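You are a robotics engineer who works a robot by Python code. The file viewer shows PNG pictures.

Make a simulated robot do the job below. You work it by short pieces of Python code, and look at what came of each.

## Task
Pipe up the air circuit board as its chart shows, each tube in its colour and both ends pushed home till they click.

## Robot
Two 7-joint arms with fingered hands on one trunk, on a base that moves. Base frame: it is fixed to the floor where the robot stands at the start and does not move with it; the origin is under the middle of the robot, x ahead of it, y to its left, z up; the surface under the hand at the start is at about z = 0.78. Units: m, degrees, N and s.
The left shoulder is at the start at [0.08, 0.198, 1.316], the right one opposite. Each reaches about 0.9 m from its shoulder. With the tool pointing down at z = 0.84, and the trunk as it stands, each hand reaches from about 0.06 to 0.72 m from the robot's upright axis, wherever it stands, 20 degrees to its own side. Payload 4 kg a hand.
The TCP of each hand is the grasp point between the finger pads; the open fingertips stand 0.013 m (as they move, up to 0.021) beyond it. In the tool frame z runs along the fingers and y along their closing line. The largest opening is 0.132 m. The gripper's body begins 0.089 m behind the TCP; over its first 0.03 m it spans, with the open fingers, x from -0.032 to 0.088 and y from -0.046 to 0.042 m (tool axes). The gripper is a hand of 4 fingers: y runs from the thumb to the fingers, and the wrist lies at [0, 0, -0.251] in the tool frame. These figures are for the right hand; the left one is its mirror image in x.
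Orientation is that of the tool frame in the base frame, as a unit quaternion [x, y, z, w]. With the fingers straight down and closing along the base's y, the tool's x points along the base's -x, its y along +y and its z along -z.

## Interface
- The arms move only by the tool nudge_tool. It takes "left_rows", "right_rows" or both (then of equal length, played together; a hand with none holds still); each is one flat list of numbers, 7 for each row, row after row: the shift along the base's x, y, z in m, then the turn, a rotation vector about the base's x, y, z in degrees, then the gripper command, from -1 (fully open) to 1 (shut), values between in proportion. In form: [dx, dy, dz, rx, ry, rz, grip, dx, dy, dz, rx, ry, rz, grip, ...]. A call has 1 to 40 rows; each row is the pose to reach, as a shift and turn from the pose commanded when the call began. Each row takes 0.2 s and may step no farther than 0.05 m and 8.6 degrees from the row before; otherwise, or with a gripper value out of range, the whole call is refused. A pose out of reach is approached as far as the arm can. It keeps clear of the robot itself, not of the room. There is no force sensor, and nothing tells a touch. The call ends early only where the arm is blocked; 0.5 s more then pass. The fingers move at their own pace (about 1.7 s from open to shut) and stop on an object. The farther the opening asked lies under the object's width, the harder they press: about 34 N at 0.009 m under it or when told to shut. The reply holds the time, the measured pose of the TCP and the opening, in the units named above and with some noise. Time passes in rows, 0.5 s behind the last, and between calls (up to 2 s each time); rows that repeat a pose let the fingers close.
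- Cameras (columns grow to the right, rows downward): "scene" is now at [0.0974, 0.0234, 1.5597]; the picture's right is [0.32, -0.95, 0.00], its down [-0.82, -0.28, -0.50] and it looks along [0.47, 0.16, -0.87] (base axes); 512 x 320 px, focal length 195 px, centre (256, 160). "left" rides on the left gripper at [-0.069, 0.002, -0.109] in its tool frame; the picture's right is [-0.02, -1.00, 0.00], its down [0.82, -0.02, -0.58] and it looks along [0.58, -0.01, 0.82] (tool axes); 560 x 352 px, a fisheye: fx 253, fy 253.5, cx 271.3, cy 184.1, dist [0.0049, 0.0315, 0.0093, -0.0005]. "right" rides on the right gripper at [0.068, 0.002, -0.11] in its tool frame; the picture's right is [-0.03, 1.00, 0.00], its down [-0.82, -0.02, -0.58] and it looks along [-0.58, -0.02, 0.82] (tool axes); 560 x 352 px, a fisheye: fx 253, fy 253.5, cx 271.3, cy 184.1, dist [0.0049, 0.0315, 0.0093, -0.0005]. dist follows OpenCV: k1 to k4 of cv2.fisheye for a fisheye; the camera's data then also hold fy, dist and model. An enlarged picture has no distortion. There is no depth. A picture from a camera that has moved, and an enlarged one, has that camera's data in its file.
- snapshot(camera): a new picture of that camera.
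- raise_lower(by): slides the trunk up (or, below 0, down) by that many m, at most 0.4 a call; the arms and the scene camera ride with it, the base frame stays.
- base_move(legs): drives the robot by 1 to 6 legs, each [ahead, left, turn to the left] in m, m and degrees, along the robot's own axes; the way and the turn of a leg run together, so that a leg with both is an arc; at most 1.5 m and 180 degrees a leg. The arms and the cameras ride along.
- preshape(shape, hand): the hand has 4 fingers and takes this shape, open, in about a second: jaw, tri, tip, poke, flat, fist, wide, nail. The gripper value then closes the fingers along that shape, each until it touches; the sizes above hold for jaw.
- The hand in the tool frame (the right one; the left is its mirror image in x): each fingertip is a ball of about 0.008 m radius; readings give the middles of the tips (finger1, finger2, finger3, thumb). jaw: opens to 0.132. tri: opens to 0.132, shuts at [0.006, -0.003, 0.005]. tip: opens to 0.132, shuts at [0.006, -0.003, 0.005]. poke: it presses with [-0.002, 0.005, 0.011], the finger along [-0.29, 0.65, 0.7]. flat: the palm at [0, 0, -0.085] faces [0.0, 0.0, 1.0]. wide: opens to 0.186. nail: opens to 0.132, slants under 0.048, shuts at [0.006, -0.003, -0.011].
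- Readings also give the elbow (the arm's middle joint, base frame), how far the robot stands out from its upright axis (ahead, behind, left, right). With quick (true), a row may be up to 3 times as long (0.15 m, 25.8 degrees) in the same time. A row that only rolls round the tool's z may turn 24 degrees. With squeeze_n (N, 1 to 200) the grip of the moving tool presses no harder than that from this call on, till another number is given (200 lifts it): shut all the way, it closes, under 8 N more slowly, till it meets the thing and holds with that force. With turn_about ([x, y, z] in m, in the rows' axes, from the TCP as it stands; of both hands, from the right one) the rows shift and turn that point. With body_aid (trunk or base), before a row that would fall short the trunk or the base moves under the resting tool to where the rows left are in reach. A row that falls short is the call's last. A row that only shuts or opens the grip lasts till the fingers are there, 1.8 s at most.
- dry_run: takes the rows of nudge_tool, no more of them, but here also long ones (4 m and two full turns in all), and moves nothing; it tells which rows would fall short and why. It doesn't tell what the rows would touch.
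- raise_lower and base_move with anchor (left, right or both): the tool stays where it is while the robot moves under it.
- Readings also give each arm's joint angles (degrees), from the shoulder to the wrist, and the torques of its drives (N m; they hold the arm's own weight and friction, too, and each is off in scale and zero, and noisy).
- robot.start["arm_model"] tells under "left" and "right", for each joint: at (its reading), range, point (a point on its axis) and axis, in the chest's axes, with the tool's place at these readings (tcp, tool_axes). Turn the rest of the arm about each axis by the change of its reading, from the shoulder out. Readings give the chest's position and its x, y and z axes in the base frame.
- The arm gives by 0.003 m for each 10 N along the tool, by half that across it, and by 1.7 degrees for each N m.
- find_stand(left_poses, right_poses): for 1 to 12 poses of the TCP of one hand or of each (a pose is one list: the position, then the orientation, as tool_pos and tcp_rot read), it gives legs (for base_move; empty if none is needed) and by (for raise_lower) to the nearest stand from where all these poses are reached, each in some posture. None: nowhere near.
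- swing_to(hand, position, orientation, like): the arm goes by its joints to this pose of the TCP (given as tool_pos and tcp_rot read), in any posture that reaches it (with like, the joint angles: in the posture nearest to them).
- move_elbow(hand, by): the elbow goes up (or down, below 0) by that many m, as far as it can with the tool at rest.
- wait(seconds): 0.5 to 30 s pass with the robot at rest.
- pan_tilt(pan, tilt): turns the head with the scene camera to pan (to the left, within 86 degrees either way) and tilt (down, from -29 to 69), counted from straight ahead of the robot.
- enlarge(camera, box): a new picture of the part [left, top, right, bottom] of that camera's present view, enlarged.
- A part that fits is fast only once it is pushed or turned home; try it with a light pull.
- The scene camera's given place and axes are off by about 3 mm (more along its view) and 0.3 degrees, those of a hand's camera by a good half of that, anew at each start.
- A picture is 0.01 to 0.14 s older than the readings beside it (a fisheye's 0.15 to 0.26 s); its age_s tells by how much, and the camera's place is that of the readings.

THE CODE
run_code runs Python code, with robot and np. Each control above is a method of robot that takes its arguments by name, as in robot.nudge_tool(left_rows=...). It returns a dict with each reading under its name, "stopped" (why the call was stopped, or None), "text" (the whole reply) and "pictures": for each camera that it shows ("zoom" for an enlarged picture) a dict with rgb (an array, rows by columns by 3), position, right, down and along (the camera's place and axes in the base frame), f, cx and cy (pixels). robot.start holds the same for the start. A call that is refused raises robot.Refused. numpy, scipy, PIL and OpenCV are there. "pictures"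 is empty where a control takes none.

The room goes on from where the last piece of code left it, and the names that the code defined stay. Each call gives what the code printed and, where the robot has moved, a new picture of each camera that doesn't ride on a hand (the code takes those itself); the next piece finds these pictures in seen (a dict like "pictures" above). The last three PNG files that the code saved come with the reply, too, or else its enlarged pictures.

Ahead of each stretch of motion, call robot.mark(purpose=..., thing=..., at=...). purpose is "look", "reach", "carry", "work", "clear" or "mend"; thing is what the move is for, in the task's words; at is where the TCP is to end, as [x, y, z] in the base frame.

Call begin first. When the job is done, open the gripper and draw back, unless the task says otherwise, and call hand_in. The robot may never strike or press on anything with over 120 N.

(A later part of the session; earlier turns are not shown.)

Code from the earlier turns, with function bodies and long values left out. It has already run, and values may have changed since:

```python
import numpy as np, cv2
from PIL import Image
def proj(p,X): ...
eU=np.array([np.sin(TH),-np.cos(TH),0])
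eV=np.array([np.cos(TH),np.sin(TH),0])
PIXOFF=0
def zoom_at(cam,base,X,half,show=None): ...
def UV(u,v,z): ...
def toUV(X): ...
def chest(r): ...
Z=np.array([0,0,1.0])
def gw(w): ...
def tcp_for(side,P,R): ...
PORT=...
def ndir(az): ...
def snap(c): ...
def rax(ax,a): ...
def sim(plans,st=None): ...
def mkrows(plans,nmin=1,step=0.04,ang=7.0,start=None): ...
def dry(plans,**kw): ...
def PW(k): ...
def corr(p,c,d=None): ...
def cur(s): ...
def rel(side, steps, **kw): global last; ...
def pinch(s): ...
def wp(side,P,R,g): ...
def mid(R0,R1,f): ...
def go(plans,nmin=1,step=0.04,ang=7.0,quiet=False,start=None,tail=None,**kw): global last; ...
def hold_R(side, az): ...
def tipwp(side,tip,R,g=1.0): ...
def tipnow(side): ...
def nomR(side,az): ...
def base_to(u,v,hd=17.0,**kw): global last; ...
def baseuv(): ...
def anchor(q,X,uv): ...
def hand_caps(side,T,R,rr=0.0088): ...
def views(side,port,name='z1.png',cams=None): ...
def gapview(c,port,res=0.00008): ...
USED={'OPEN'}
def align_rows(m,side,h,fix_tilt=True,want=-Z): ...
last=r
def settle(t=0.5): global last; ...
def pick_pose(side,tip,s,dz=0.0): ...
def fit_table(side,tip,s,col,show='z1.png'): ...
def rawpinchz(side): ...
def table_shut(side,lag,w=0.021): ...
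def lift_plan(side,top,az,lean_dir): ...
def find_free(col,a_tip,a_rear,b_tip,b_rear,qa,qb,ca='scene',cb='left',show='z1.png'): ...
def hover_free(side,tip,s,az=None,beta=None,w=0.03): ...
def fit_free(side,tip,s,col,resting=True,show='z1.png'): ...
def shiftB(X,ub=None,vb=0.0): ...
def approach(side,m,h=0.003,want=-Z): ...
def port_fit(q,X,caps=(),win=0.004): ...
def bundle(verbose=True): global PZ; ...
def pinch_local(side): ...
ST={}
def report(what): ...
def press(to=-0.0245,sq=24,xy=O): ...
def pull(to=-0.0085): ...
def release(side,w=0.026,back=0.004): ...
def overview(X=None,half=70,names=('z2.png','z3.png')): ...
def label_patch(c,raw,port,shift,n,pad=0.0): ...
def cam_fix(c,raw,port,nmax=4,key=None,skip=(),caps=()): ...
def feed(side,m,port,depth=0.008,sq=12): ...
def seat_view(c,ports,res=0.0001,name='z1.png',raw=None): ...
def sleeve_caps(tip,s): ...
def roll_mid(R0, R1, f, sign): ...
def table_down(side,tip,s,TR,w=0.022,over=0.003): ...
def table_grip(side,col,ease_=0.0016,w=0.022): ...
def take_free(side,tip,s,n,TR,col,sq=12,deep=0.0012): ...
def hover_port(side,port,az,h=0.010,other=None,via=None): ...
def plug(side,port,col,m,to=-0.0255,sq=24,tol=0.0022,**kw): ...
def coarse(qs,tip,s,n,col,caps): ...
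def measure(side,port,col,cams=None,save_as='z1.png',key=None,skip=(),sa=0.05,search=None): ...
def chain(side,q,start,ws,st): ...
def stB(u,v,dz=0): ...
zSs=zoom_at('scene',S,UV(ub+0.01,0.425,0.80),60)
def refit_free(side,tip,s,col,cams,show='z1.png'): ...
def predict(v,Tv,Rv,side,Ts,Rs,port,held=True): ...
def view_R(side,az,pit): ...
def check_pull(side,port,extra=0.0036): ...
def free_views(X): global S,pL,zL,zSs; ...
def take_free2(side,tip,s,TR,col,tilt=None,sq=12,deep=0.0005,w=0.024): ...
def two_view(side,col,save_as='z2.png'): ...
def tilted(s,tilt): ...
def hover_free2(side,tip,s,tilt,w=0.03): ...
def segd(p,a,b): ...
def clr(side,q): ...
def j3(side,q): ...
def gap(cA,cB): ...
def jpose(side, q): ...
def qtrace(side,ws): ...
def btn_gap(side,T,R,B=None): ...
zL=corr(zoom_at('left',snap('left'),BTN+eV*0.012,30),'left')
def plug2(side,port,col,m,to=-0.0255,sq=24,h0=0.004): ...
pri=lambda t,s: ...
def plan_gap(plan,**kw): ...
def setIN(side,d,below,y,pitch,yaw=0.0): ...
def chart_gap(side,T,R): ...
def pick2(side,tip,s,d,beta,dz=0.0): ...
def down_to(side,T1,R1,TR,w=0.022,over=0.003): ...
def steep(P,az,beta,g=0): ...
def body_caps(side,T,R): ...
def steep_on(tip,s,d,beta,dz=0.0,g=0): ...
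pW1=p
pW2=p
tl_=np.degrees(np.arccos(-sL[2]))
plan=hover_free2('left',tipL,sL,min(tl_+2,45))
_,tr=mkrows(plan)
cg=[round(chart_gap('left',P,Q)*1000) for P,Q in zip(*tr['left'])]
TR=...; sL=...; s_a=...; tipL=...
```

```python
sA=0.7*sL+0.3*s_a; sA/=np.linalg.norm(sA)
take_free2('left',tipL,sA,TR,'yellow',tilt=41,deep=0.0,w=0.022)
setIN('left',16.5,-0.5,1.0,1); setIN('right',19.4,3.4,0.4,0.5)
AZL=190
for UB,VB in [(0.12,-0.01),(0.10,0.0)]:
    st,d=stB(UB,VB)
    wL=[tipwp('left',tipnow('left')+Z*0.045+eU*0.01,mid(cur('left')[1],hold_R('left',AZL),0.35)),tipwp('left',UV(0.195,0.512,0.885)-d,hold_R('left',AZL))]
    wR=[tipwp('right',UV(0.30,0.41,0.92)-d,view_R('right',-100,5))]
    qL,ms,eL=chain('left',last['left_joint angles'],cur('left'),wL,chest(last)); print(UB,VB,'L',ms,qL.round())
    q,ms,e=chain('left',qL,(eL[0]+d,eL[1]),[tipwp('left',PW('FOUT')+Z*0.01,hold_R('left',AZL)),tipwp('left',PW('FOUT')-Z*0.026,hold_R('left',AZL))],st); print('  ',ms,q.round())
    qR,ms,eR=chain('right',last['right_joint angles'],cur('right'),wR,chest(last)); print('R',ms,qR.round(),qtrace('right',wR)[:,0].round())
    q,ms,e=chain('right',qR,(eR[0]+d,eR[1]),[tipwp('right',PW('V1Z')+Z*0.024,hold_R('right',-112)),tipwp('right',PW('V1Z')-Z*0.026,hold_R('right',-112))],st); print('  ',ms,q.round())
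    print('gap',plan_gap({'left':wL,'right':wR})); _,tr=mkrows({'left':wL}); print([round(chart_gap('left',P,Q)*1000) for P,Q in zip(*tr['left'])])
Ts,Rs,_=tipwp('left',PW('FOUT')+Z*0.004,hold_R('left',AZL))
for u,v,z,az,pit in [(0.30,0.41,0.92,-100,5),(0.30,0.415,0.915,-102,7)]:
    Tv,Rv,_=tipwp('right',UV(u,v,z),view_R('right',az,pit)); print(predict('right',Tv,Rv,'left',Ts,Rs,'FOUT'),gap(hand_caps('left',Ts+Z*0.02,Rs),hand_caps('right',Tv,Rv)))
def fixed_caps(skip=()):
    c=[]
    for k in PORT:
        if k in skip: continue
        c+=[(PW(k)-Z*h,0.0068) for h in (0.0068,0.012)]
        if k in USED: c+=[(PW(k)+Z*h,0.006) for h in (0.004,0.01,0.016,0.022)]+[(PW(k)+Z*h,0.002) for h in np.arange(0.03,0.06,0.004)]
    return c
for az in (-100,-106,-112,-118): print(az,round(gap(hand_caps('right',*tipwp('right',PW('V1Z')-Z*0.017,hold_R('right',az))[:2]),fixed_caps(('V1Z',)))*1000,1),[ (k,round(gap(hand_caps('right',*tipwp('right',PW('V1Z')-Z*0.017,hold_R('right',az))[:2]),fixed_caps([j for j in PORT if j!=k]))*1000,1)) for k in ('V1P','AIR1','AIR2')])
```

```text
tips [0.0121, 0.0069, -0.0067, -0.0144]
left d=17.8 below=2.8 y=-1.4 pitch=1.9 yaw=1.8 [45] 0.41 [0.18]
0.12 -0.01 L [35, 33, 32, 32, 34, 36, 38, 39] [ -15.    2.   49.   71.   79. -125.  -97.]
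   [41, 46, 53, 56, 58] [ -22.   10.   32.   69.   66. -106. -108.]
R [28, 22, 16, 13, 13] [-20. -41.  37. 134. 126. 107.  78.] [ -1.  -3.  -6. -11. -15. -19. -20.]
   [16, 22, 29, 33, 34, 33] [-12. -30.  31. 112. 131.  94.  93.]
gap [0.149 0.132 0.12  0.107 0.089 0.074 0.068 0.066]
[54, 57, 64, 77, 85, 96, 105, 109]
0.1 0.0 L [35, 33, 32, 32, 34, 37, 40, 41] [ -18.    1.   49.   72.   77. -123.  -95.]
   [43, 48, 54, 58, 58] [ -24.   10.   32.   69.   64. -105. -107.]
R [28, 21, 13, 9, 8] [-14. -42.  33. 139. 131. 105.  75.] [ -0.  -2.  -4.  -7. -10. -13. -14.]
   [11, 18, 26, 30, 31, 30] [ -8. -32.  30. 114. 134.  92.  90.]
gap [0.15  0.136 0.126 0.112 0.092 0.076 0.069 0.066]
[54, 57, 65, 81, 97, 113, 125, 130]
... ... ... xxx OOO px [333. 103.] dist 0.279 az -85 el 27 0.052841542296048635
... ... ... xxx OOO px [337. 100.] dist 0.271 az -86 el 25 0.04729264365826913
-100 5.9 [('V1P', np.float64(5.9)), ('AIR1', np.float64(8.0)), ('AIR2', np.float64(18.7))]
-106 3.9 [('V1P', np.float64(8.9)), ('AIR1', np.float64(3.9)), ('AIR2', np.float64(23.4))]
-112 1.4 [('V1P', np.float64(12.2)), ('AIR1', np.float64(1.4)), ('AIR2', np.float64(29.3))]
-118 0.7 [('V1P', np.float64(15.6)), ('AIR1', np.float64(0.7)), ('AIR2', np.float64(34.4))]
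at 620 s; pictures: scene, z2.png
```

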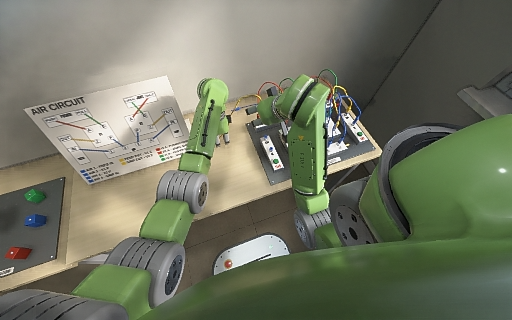

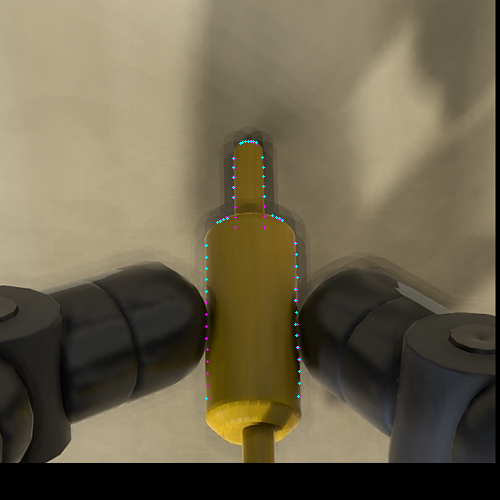

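```python
UB,VB=0.125,-0.015; st,d=stB(UB,VB)
wL=[tipwp('left',tipnow('left')+Z*0.045+eU*0.01,mid(cur('left')[1],hold_R('left',AZL),0.35)),tipwp('left',UV(0.195,0.512,0.885)-d,hold_R('left',AZL))]
wR=[tipwp('right',UV(0.30,0.41,0.92)-d,view_R('right',-100,5))]
plan={'left':wL,'right':wR}
robot.mark(purpose='carry',thing='yellow tube to FEED OUT',at=list(tipwp('left',PW('FOUT')+Z*0.01,hold_R('left',AZL))[0].round(3)))
assert dry(plan,step=0.025,ang=6); r=go(plan,step=0.025,ang=6); print(last['left_fingertips'])
if not r['stopped']:
    base_to(UB,VB); print(baseuv(),last['left_fingertips'],last['right_fingertips'])
    overview(UV(0.28,0.48,0.92),70)
    hover_port('left','FOUT',AZL,h=0.010)
    m=measure('left','FOUT','yellow',key='x',sa=0.05)
```

```text
10 rows: every row is in reach
t 621.9 stopped None base [0.0359, -0.0193, 17.4] chest z 1.2348
  left uv [0.1095 0.5598 0.9308] w 0.0067 q [-14.7, -1.4, 57.4, 64.2, 77.2, -122.3, -99.6]
  right uv [0.2023 0.4422 0.9324] w 0.002 q [-20.8, -36.9, 32.4, 136.7, 123.8, 110.1, 75.6]
[[-0.0178, 0.0087, 0.0049], [0.0178, 0.0052, 0.0041], [0.0186, -0.0049, 0.0037], [-0.0173, -0.0129, 0.0041]]
t 623.7 stopped None base [0.0233, -0.1277, 17.2] chest z 1.2359
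  left uv [0.2072 0.5147 0.9291] w 0.0067 q [-14.7, -1.3, 57.3, 64.0, 77.2, -122.3, -99.7]
  right uv [0.2984 0.3982 0.9335] w 0.002 q [-20.7, -36.9, 32.5, 136.6, 123.9, 110.1, 75.5]
[ 0.12849413 -0.01842386] [[-0.0178, 0.0087, 0.0049], [0.0178, 0.0052, 0.0041], [0.0186, -0.0049, 0.0037], [-0.0173, -0.0129, 0.0041]] [[0.0173, 0.005, -0.0104], [-0.0177, 0.012, -0.0109], [-0.0175, -0.0112, -0.0112], [0.0193, -0.0064, -0.0106]]
6 rows: every row is in reach
right marks ['FOUT', 'FIN', 'V1Z', 'AIR1'] shift [ 0.6 -0.3  0.9] res [0.01, 0.14, 0.18, 0.38] 
left marks ['FOUT', 'FIN', 'V1Z', 'AIR1'] shift [ 0.2 -0.2 -0.6] res [0.01, 0.1, 0.08, 0.14] 
  left d=15.1 below=-1.1 y=-1.9 pitch=-2.6 yaw=1.9 [38, 29] 0.31 [-0.22 -0.48]
  tip-port mm (u,v,z) [-0.22  3.51 12.18] tilt deg (u,v) [ 4.  -1.3]
at 626 s; pictures: scene, z2.png, z3.png, z1.png
```

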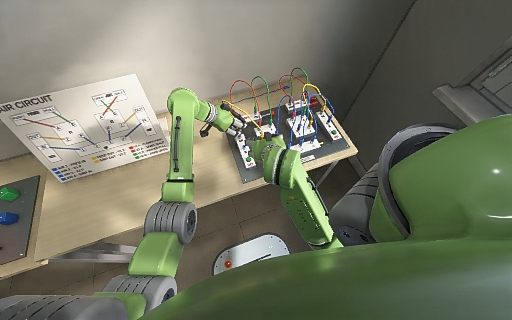

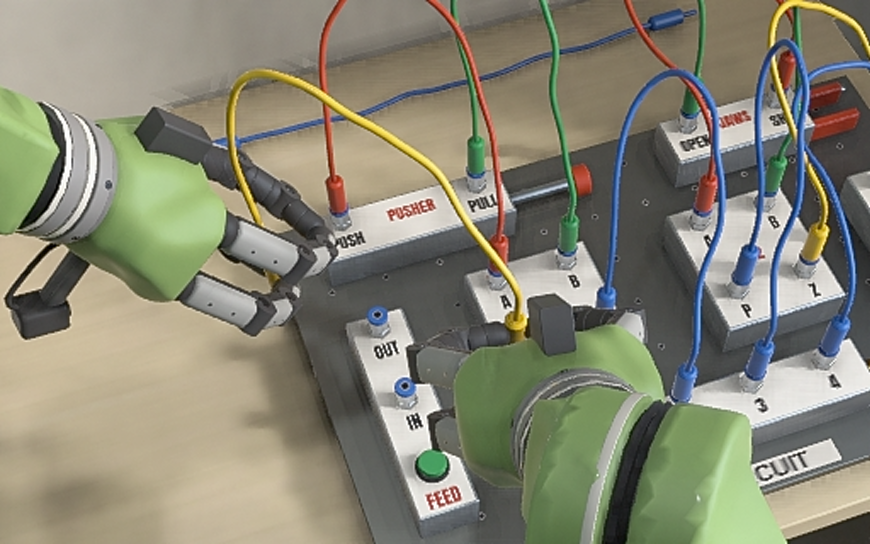

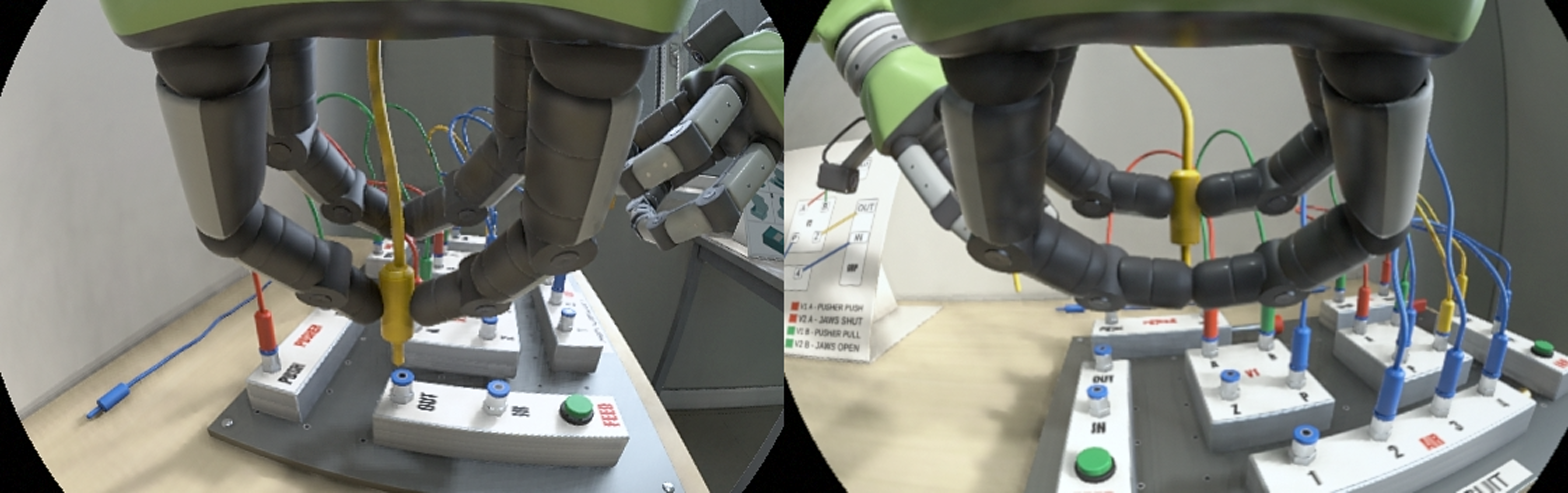

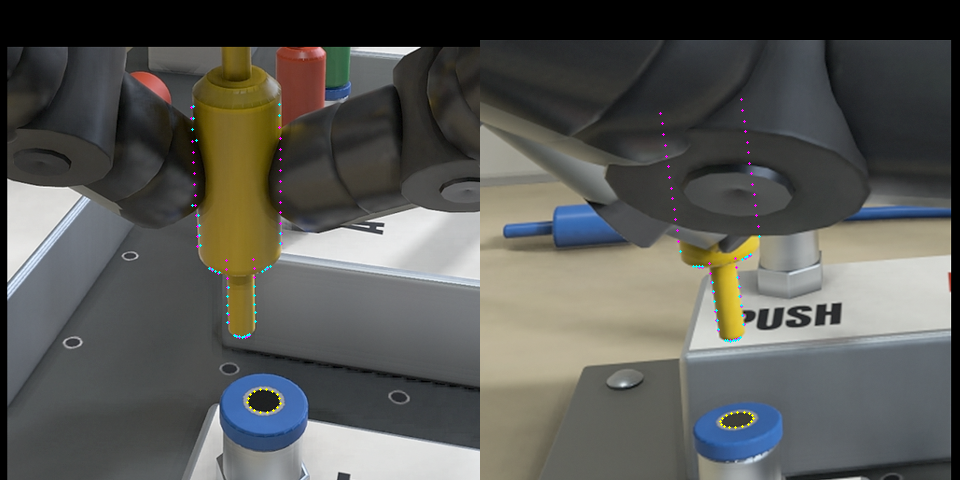

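```python
robot.mark(purpose='carry',thing='yellow tube end to FEED OUT',at=list((cur('left')[0]+m['X']-m['tip']+Z*0.004).round(3)))
approach('left',m,h=0.004)
m=measure('left','FOUT','yellow',sa=0.01)
```

```text
right marks ['FOUT', 'FIN', 'V1Z', 'AIR1'] shift [ 0.6 -0.3  0.9] res [0.01, 0.13, 0.17, 0.36] 
left marks ['FOUT', 'FIN', 'AIR1'] shift [ 0.3 -0.1 -0.5] res [0.01, 0.18, 0.42] 
  left d=15.1 below=-1.1 y=-1.9 pitch=-3.1 yaw=1.9 [38, 28] 0.23 [ 0.01 -0.53]
  tip-port mm (u,v,z) [-0.1   0.26  3.85] tilt deg (u,v) [0.5 0.5]
at 628 s; pictures: scene, z1.png
```

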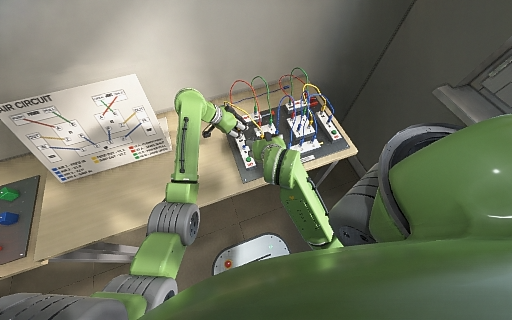

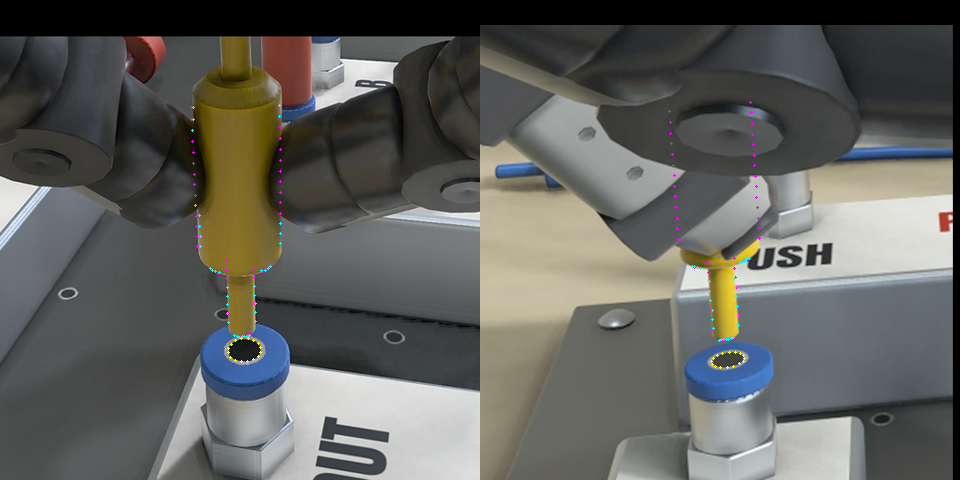

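```python
h,F=feed('left',m,'FOUT')
if h<=-0.0028:
    press(-0.0255,24); settle(); report('settled')
views('left','FOUT','z2.png')
```

```text
fed tip -5.7 mm (commanded -8.0) drift [0.7 0.1] force [-0.8  0.3 -4.1] tips [0.0087, 0.0052, -0.0049, -0.0129] None
pressed tip -17.0 mm (commanded -25.5) drift [0.5 0.8] force [ -3.5   1.2 -13.2] tips [0.0094, 0.0052, -0.0049, -0.012] None
settled tip -17.0 mm (commanded -25.5) drift [0.5 0.8] force [ -4.2   0.7 -12.8] tips [0.0094, 0.0052, -0.0049, -0.012] None
at 631 s; pictures: scene, z2.png
```

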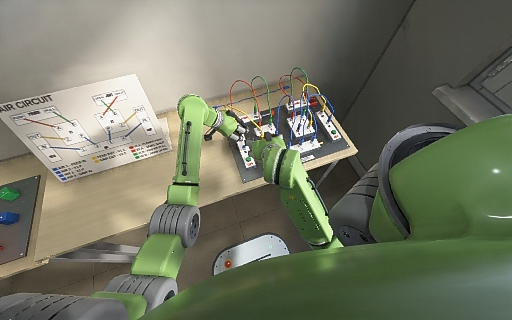

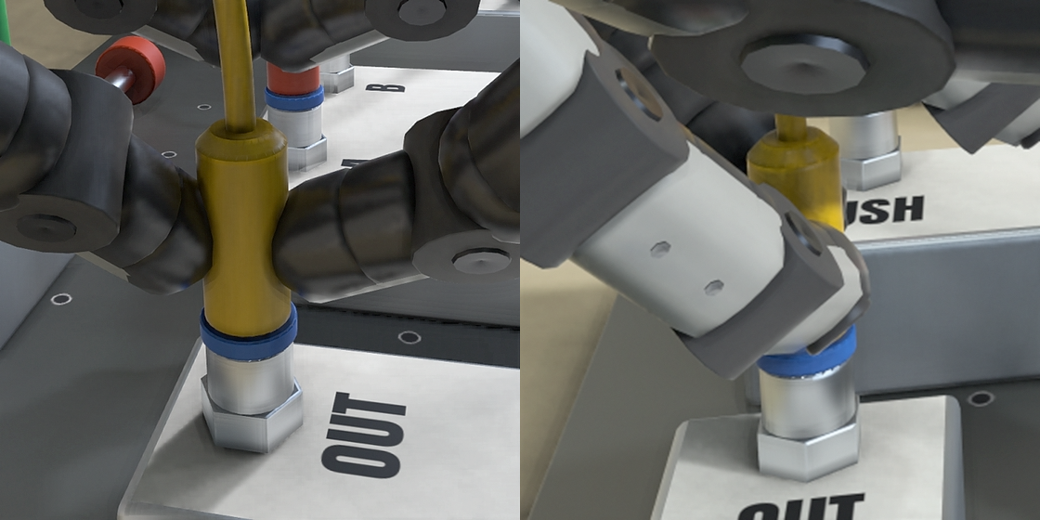

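```python
Image.fromarray(np.hstack(seat_view('left',['FOUT'],name=None)+seat_view('right',['FOUT'],name=None))).save('z1.png')
ok=check_pull('left','FOUT',0.005); print(ok)
```

```text
pulled tip -15.4 mm (commanded -12.0) drift [ 0.4 -1.3] force [-2.1 -5.5  5.2] tips [0.0094, 0.0052, -0.0049, -0.013] None
held tip -15.3 mm (commanded -12.0) drift [ 0.3 -1.5] force [-0.8 -4.3  4.4] tips [0.0094, 0.0052, -0.0049, -0.013] None
True
at 632 s; pictures: scene, z1.png, z3.png
```

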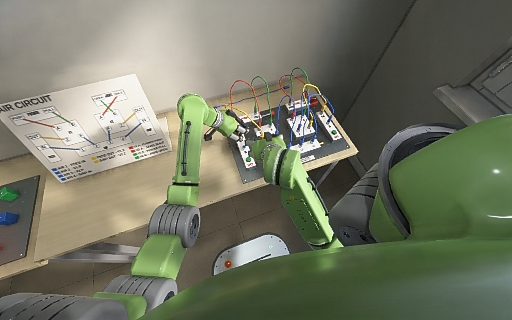

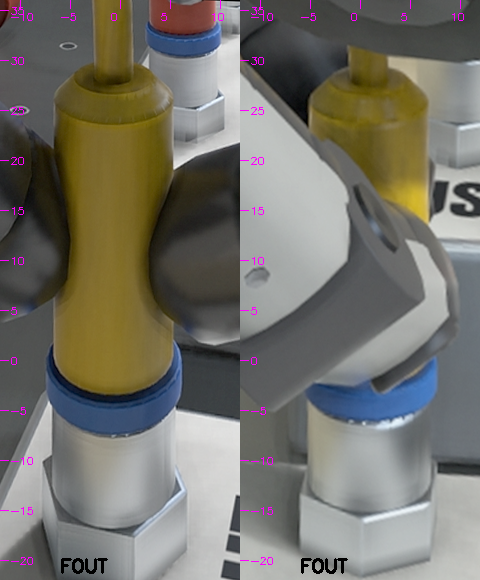

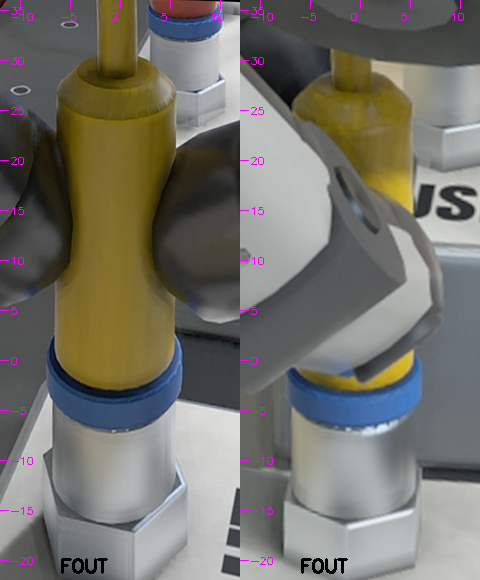

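```python
USED.add('FOUT')
print('left pinch',toUV(pinch('left')).round(3),'right tip',toUV(tipnow('right')).round(3))
AZR=-104
Rh=hold_R('right',AZR); Th=tipwp('right',PW('V1Z')+Z*0.024,Rh)[0]; Th4=tipwp('right',PW('V1Z')+Z*0.004,Rh)[0]; Tin=tipwp('right',PW('V1Z')-Z*0.017,Rh)[0]
print('fixed gap at seated',gap(hand_caps('right',Tin,Rh),fixed_caps(('V1Z',))))
for (u,v,z,az,pit) in [(0.195,0.46,0.89,183,0),(0.195,0.47,0.89,180,0),(0.2,0.48,0.89,178,0),(0.2,0.45,0.89,186,0),(0.19,0.47,0.88,183,0),(0.2,0.47,0.90,183,5),(0.21,0.47,0.895,183,0)]:
    Rv=rax(-np.cross(ndir(az),Z),pit)*nomR('left',az); Tv=tcp_for('left',UV(u,v,z),Rv)
    print((u,v,z,az,pit),predict('left',Tv,Rv,'right',Th4,Rh,'V1Z',held=False),'gap hands %.3f'%gap(hand_caps('left',Tv,Rv),hand_caps('right',Tin,Rh)),'fixed %.3f'%gap(hand_caps('left',Tv,Rv),fixed_caps()),'chart %.3f'%chart_gap('left',Tv,Rv))
```

```text
left pinch [0.255 0.52  0.847] right tip [0.299 0.409 0.919]
fixed gap at seated 0.005139983667521116
(0.195, 0.46, 0.89, 183, 0) ... ... xx. xxx OOO px [270. 150.] dist 0.280 az -176 el 24 gap hands 0.053 fixed 0.052 chart 0.202
(0.195, 0.47, 0.89, 180, 0) ..O ... .x. xxx OOO px [268. 150.] dist 0.279 az 180 el 24 gap hands 0.055 fixed 0.046 chart 0.190
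(0.2, 0.48, 0.89, 178, 0) .OO ... .xx xxx OOO px [263. 148.] dist 0.275 az 177 el 25 gap hands 0.054 fixed 0.038 chart 0.182
(0.2, 0.45, 0.89, 186, 0) ... ... xx. xxx OOO px [273. 149.] dist 0.276 az -173 el 25 gap hands 0.047 fixed 0.056 chart 0.217
(0.19, 0.47, 0.88, 183, 0) ... ... ... OOO OOO px [261. 160.] dist 0.280 az -179 el 22 gap hands 0.057 fixed 0.046 chart 0.188
(0.2, 0.47, 0.9, 183, 5) OOO OOO OOO xxO xxx px [262. 128.] dist 0.279 az -179 el 25 gap hands 0.058 fixed 0.052 chart 0.195
(0.21, 0.47, 0.895, 183, 0) OOO OOO xxx xxx xxx px [262. 140.] dist 0.268 az -179 el 27 gap hands 0.045 fixed 0.041 chart 0.204
at 632 s; pictures: none, as the robot has not moved
```

```python
robot.mark(purpose='clear',thing='yellow tube end in FEED OUT',at=list(tcp_for('left',UV(0.19,0.465,0.88),nomR('left',183)).round(3)))
release('left',0.026,0.004)
p=pinch('left'); RL=cur('left')[1]
Rv=nomR('left',183)
wl=[wp('left',p+ndir(190)*0.03+Z*0.008,RL,gw(0.03)),wp('left',UV(0.197,0.495,0.872),nomR('left',186),gw(0.042)),wp('left',UV(0.19,0.465,0.88),Rv,gw(0.042))]
t=tipnow('right'); X=PW('V1Z')
wr=[tipwp('right',t+(X+Z*0.06-t)*0.15,cur('right')[1]),tipwp('right',X+Z*0.045+(t-X)*np.array([1,1,0])*0.25,Rh),tipwp('right',X+Z*0.024,Rh)]
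plan={'left':wl,'right':wr}
print(plan_gap(plan,step=0.02,ang=6)); print(qtrace('right',wr).round(0)[[0,-1]])
print(qtrace('right',[tipwp('right',X-Z*0.025,Rh)]).round(0)[-1])
assert dry(plan,step=0.02,ang=6)
robot.mark(purpose='carry',thing='yellow tube end to V1 Z',at=list(wr[-1][0].round(3)))
go(plan,step=0.02,ang=6); settle()
m=measure('right','V1Z','yellow',key='y',sa=0.05)
```

```text
[0.055 0.047 0.042 0.043 0.043 0.044 0.045]
[[-19. -38.  36. 133. 126. 108.  76.]
 [ -8. -30.  36. 116. 135. 101.  76.]]
[ -8. -30.  31. 113. 140.  90.  83.]
7 rows: every row is in reach
t 635.3 stopped None base [0.0233, -0.1275, 17.2] chest z 1.2354
  left uv [0.1989 0.4689 0.8942] w 0.0426 q [-15.0, -9.9, 58.2, 69.0, 79.8, -124.6, -105.2]
  right uv [0.338  0.4587 0.8727] w 0.002 q [-7.4, -25.4, 28.2, 122.2, 134.6, 104.1, 73.7]
right marks ['V1Z', 'AIR1', 'FIN'] shift [-0.7 -0.1  1.1] res [0.01, 0.15, 0.12] 
left marks ['V1Z', 'AIR1', 'FIN'] shift [ 0.3 -0.7 -0. ] res [0.01, 0.11, 0.11] 
  right d=18.5 below=3.0 y=0.3 pitch=2.4 yaw=1.0 [21, 34] 0.24 [-1.07 -1.12]
  tip-port mm (u,v,z) [-0.34 -1.64 25.93] tilt deg (u,v) [-1.5 -1.4]
at 636 s; pictures: scene, z1.png
```

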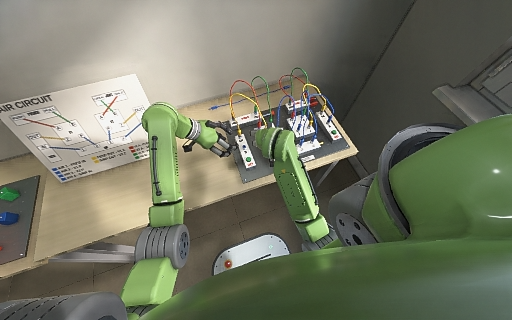

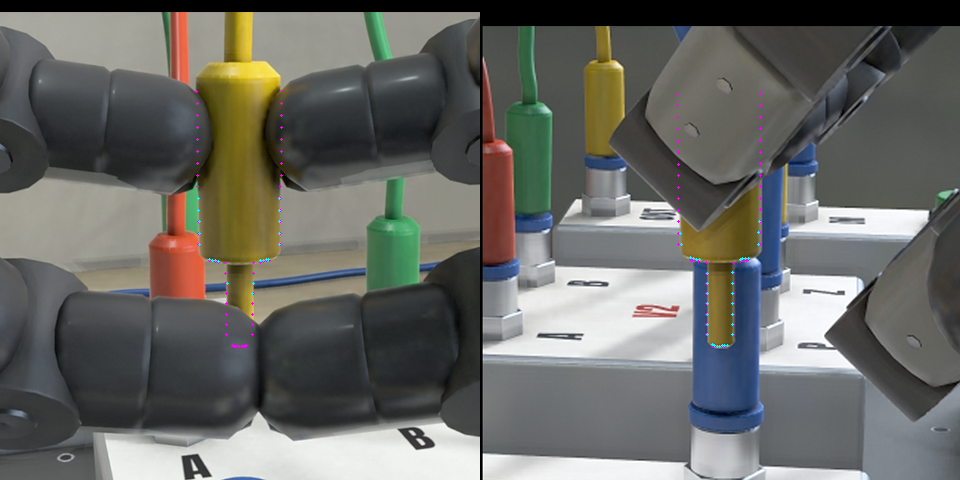

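```python
approach('right',m,h=0.004)
m=measure('right','V1Z','yellow',sa=0.02)
```

```text
right marks ['AIR1', 'FIN'] shift [ 0.4 -0.  -0.6] res [0.08, 0.11] label: match 0.96, sideways 0.0 mm, along -0.1
left marks ['V1Z', 'AIR1', 'FIN'] shift [ 0.3 -0.8 -0.1] res [0.01, 0.13, 0.11] 
  right d=18.7 below=3.2 y=0.3 pitch=2.3 yaw=1.0 [21, 27] 0.28 [-1.07 -0.69]
  tip-port mm (u,v,z) [-0.36 -0.23  3.66] tilt deg (u,v) [-0.1 -0.2]
at 637 s; pictures: scene, z1.png
```

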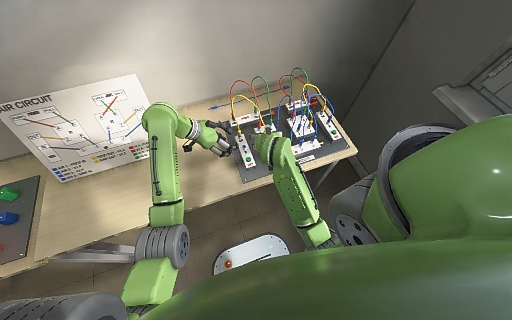

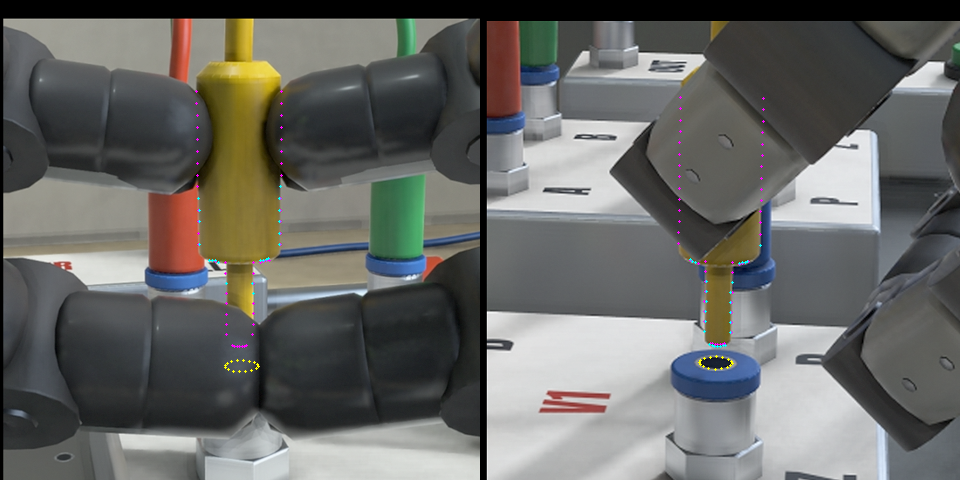

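```python
h,F=feed('right',m,'V1Z')
if h<=-0.0028:
    press(-0.0255,26); settle(); report('settled')
views('right','V1Z','z2.png')
Image.fromarray(np.hstack(seat_view('left',['V1Z'],name=None)+seat_view('right',['V1Z'],name=None))).save('z1.png')
```

```text
fed tip -4.4 mm (commanded -8.0) drift [ 0.4 -0.6] force [ 0.3  1.7 -5.6] tips [0.0045, 0.0115, -0.0107, -0.0071] None
pressed tip -16.0 mm (commanded -25.5) drift [-0.3  0.5] force [ -1.3   2.1 -17.4] tips [0.0045, 0.0115, -0.0107, -0.0058] None
settled tip -16.0 mm (commanded -25.5) drift [-0.3  0.5] force [ -1.6  -1.2 -15.4] tips [0.0045, 0.0115, -0.0107, -0.0058] None
at 640 s; pictures: scene, z2.png, z1.png
```

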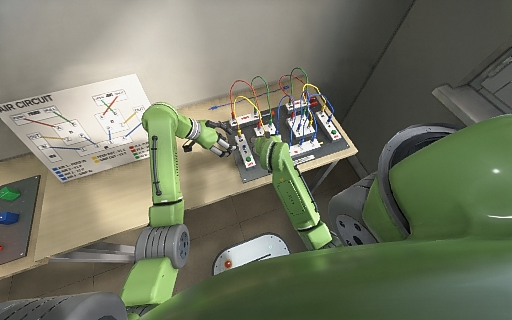

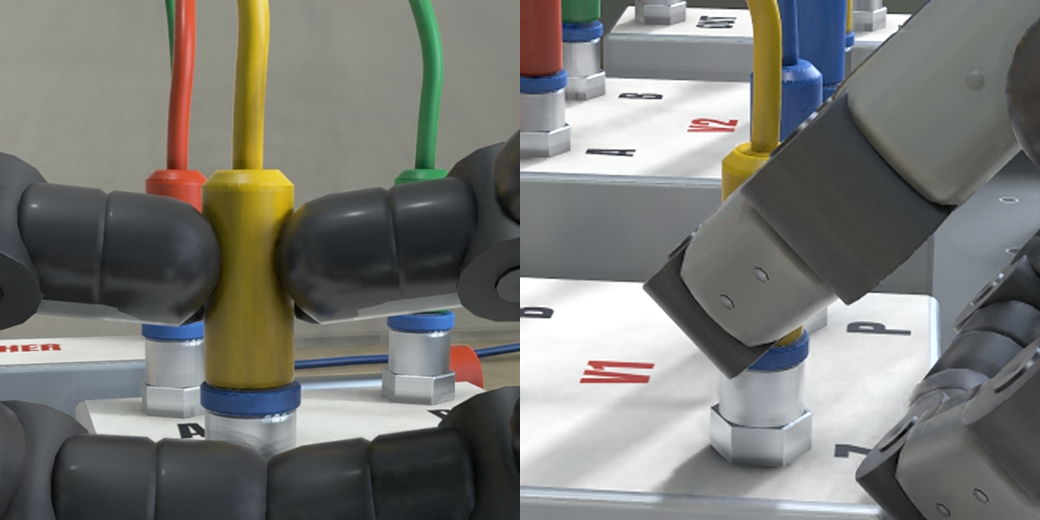

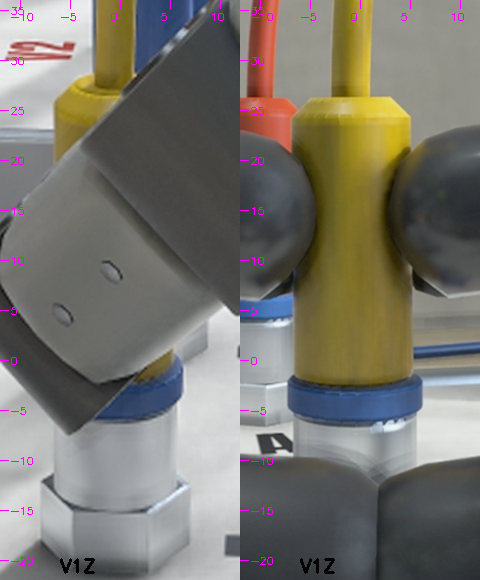

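```python
ok=check_pull('right','V1Z',0.003); print(ok)
```

```text
pulled tip -13.6 mm (commanded -13.0) drift [-0.3  0.1] force [1.2 0.1 2.7] tips [0.0045, 0.0109, -0.0108, -0.0058] None
held tip -13.4 mm (commanded -13.0) drift [-0.2  0.1] force [1.3 2.7 4.9] tips [0.0045, 0.0109, -0.0108, -0.0058] None
False
at 642 s; pictures: scene, z3.png
```

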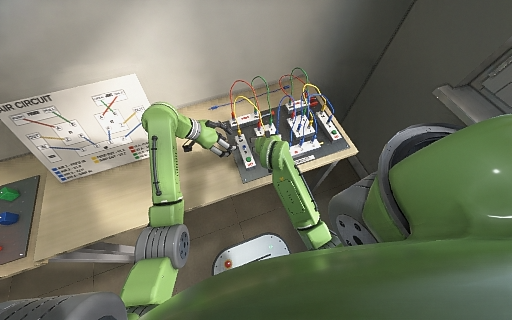

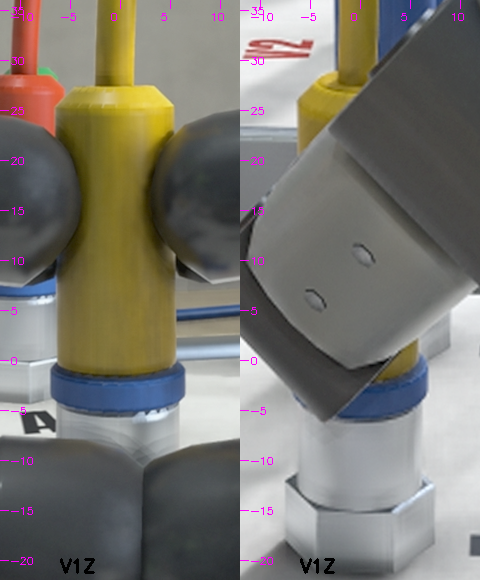

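```python
ST['cmd']+=0.0011; rel('right',[(Z*0.0011,1.0)]); settle(); report('held')
Image.fromarray(np.hstack(seat_view('right',['V1Z'],name=None)+seat_view('left',['V1Z'],name=None))).save('z3.png')
```

```text
held tip -14.8 mm (commanded -11.9) drift [ 0.1 -0.4] force [1.8 2.9 5.8] tips [0.0045, 0.0109, -0.0108, -0.0058] None
at 643 s; pictures: scene, z3.png
```

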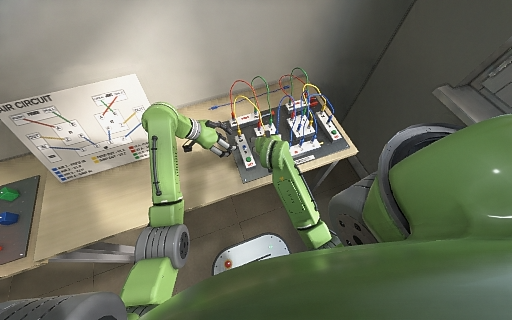

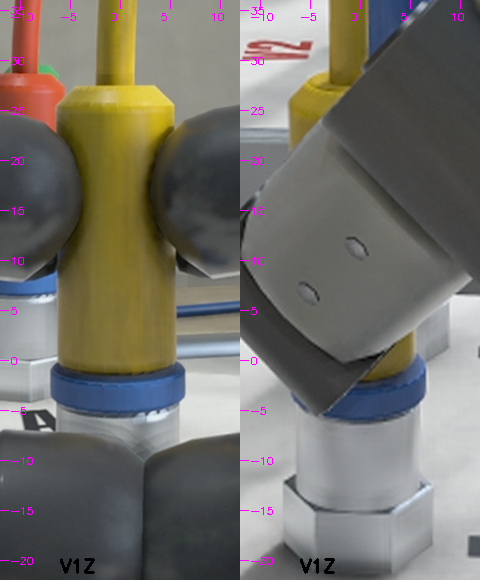

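```python
USED.add('V1Z')
```

```text
at 643 s; pictures: none, as the robot has not moved
```

```python
p=snap('scene')
z=zoom_at('scene',p,UV(0.33,0.72,0.79),75)
Image.fromarray(np.clip((z['rgb']/255.)**0.8*255,0,255).astype(np.uint8)).resize((1000,1000),Image.BICUBIC).save('z1.png')
pl=snap('left'); Image.fromarray(pl['rgb'][::-1,::-1]).resize((1120,704),Image.BICUBIC).save('z2.png')
pr=snap('right'); Image.fromarray(pr['rgb'][::-1,::-1]).resize((1120,704),Image.BICUBIC).save('z3.png')
```

```text
at 643 s; pictures: z1.png, z2.png, z3.png
```

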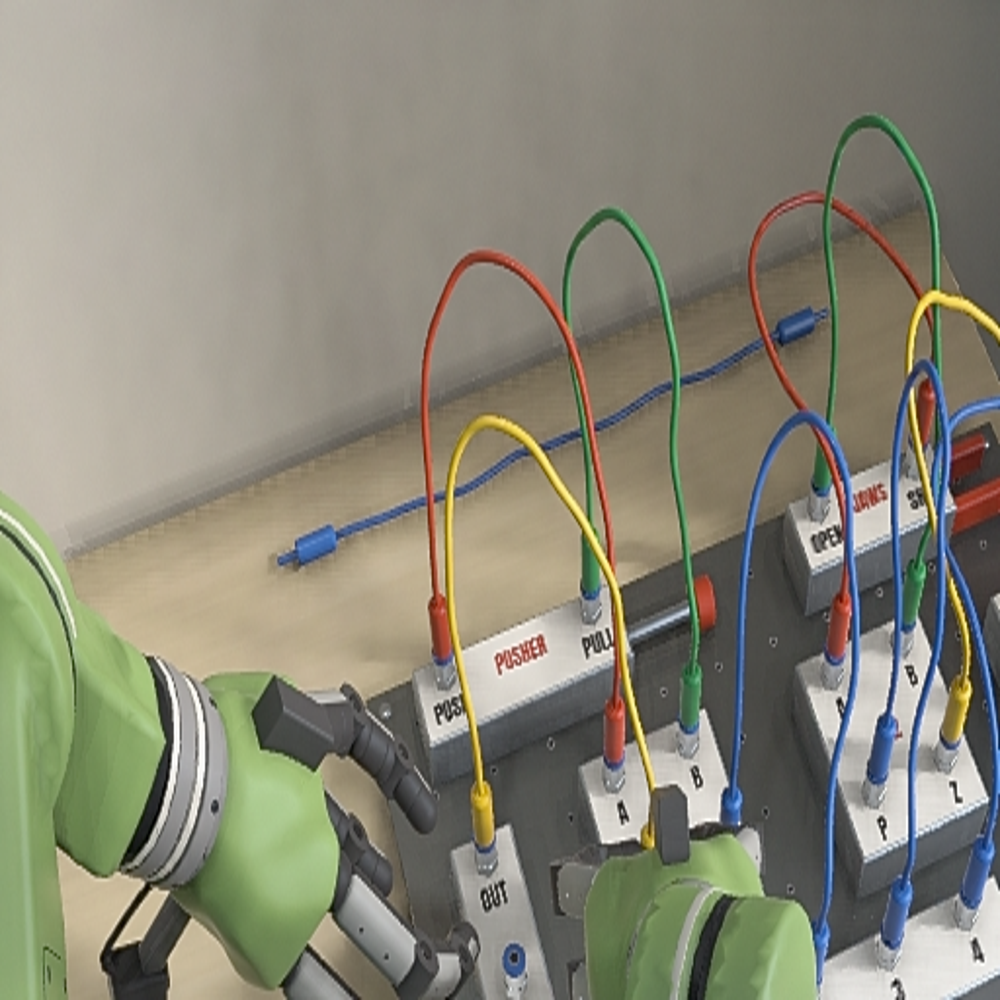

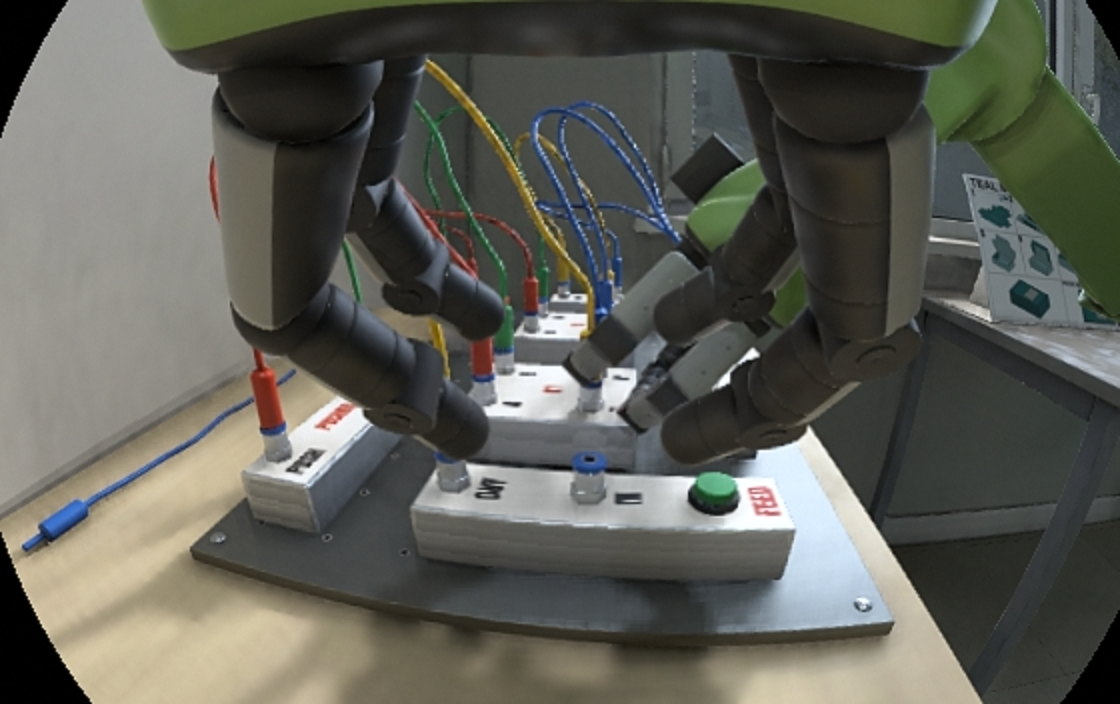

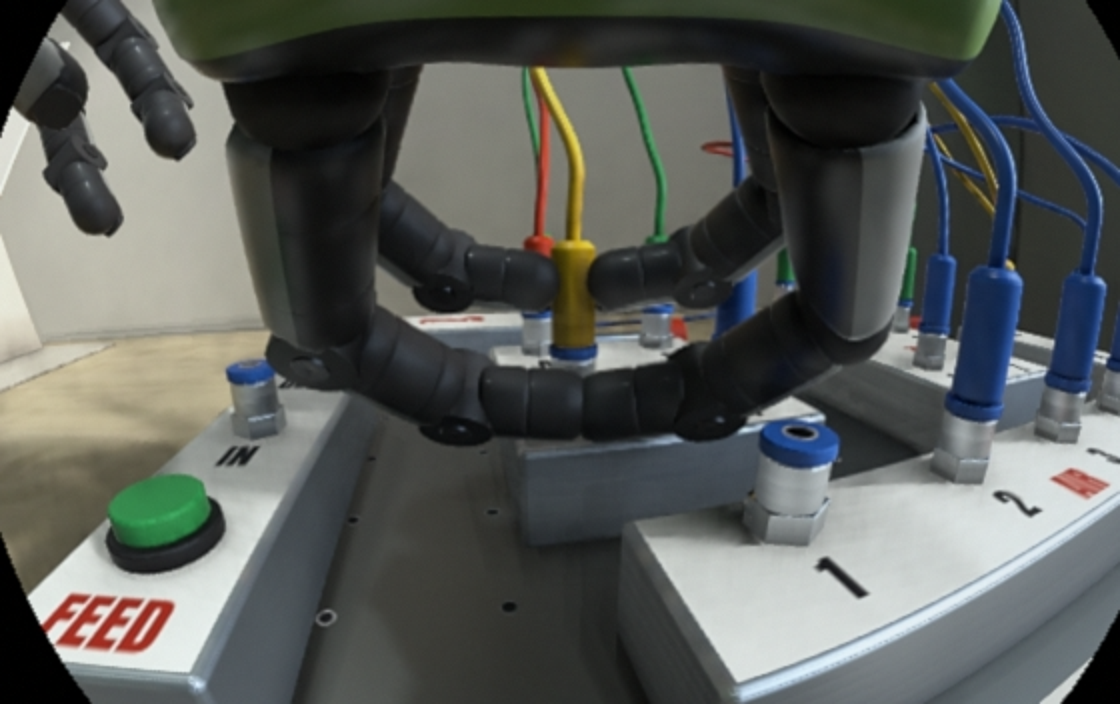

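```python
def wallimg(q,v,u0,u1,z0,z1,res=0.002):
    us=np.arange(u0,u1,res); zs=np.arange(z1,z0,-res); U,Zz=np.meshgrid(us,zs); X=U[...,None]*eU+v*eV+Zz[...,None]*Z
    uv=proj(q,X).astype(np.float32)
    return cv2.remap(q['rgb'].astype(np.float32).mean(2),uv[...,0]-0.5*PIXOFF,uv[...,1]-0.5*PIXOFF,cv2.INTER_LINEAR)
S=snap('scene')
zs=[corr(zoom_at('scene',S,UV(0.2,0.81,0.92),75),'scene') for i in range(4)]
qS=dict(zs[0]); qS['rgb']=np.mean([z['rgb'].astype(float) for z in zs],0)
PL=snap('left'); ls=[snap('left') for i in range(4)]; qL=corr(ls[0],'left'); qL['rgb']=np.mean([z['rgb'].astype(float) for z in ls],0)
rs=[snap('right') for i in range(4)]; qR=corr(rs[0],'right'); qR['rgb']=np.mean([z['rgb'].astype(float) for z in rs],0)
def bp(a): return cv2.GaussianBlur(a,(0,0),2)-cv2.GaussianBlur(a,(0,0),15)
ims=[np.clip(128+bp(wallimg(q,0.815,-0.05,0.6,0.76,1.1))*25,0,255).astype(np.uint8) for q in (qS,qL,qR,corr(pW1,'right') if 'pW1' in globals() else qR,corr(pW2,'right'))]
Image.fromarray(np.vstack(ims)).resize((650,1700)).save('z1.png')
print(toUV(pW1['position']),toUV(pW2['position']),toUV(qS['position']),toUV(qL['position']),toUV(qR['position']))
```

```text
[0.12225047 0.69344401 0.911     ] [0.11830732 0.59057953 0.9398    ] [0.15125148 0.0730637  1.47874035] [0.07554682 0.45890653 0.93824883] [0.30443587 0.33920938 0.86509658]
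at 643 s; pictures: z1.png
```

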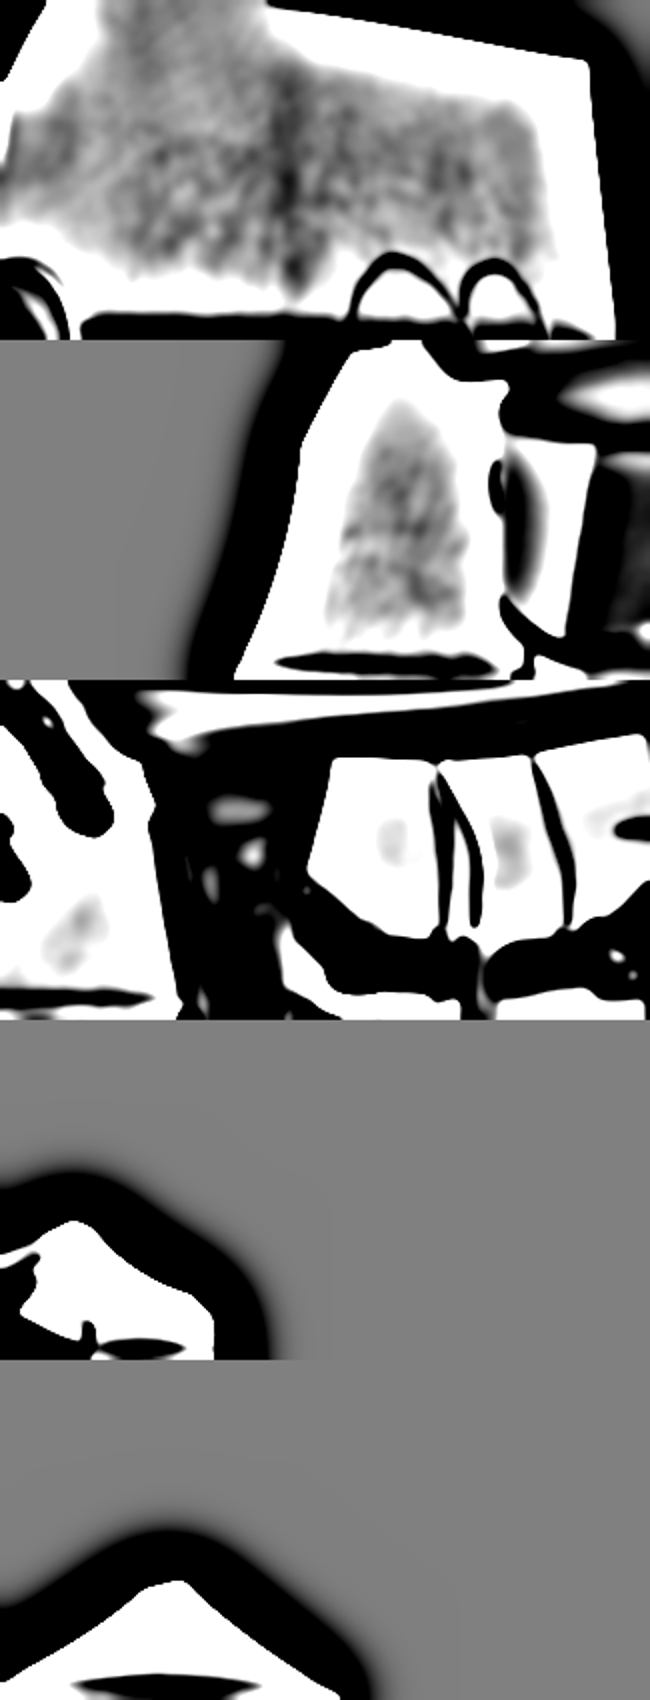

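```python
def avgzoom(cam,X,half,n=6):
    b=snap(cam); zs=[zoom_at(cam,b,X,half) for i in range(n)]; q=corr(zs[0],cam); q['rgb']=np.mean([z['rgb'].astype(float) for z in zs],0); return q
qS2=avgzoom('scene',UV(0.3,0.83,0.9),60); qL2=avgzoom('left',UV(0.34,0.83,0.9),70); qR2=avgzoom('right',UV(0.05,0.83,0.87),50)
def stretch(q):
    g=q['rgb'].mean(2).astype(np.float32); med=cv2.medianBlur(np.clip(g,0,255).astype(np.uint8),61).astype(np.float32); med=cv2.GaussianBlur(med,(0,0),8)
    return np.clip(128+(cv2.GaussianBlur(g,(0,0),1.5)-med)*25,0,255).astype(np.uint8)
Image.fromarray(np.hstack([cv2.resize(stretch(q),(560,560)) for q in (qS2,qL2,qR2)])).save('z1.png')
Image.fromarray(np.hstack([cv2.resize(q['rgb'].astype(np.uint8),(560,560)) for q in (qS2,qL2,qR2)])).save('z2.png')
```

```text
at 643 s; pictures: z1.png, z2.png
```

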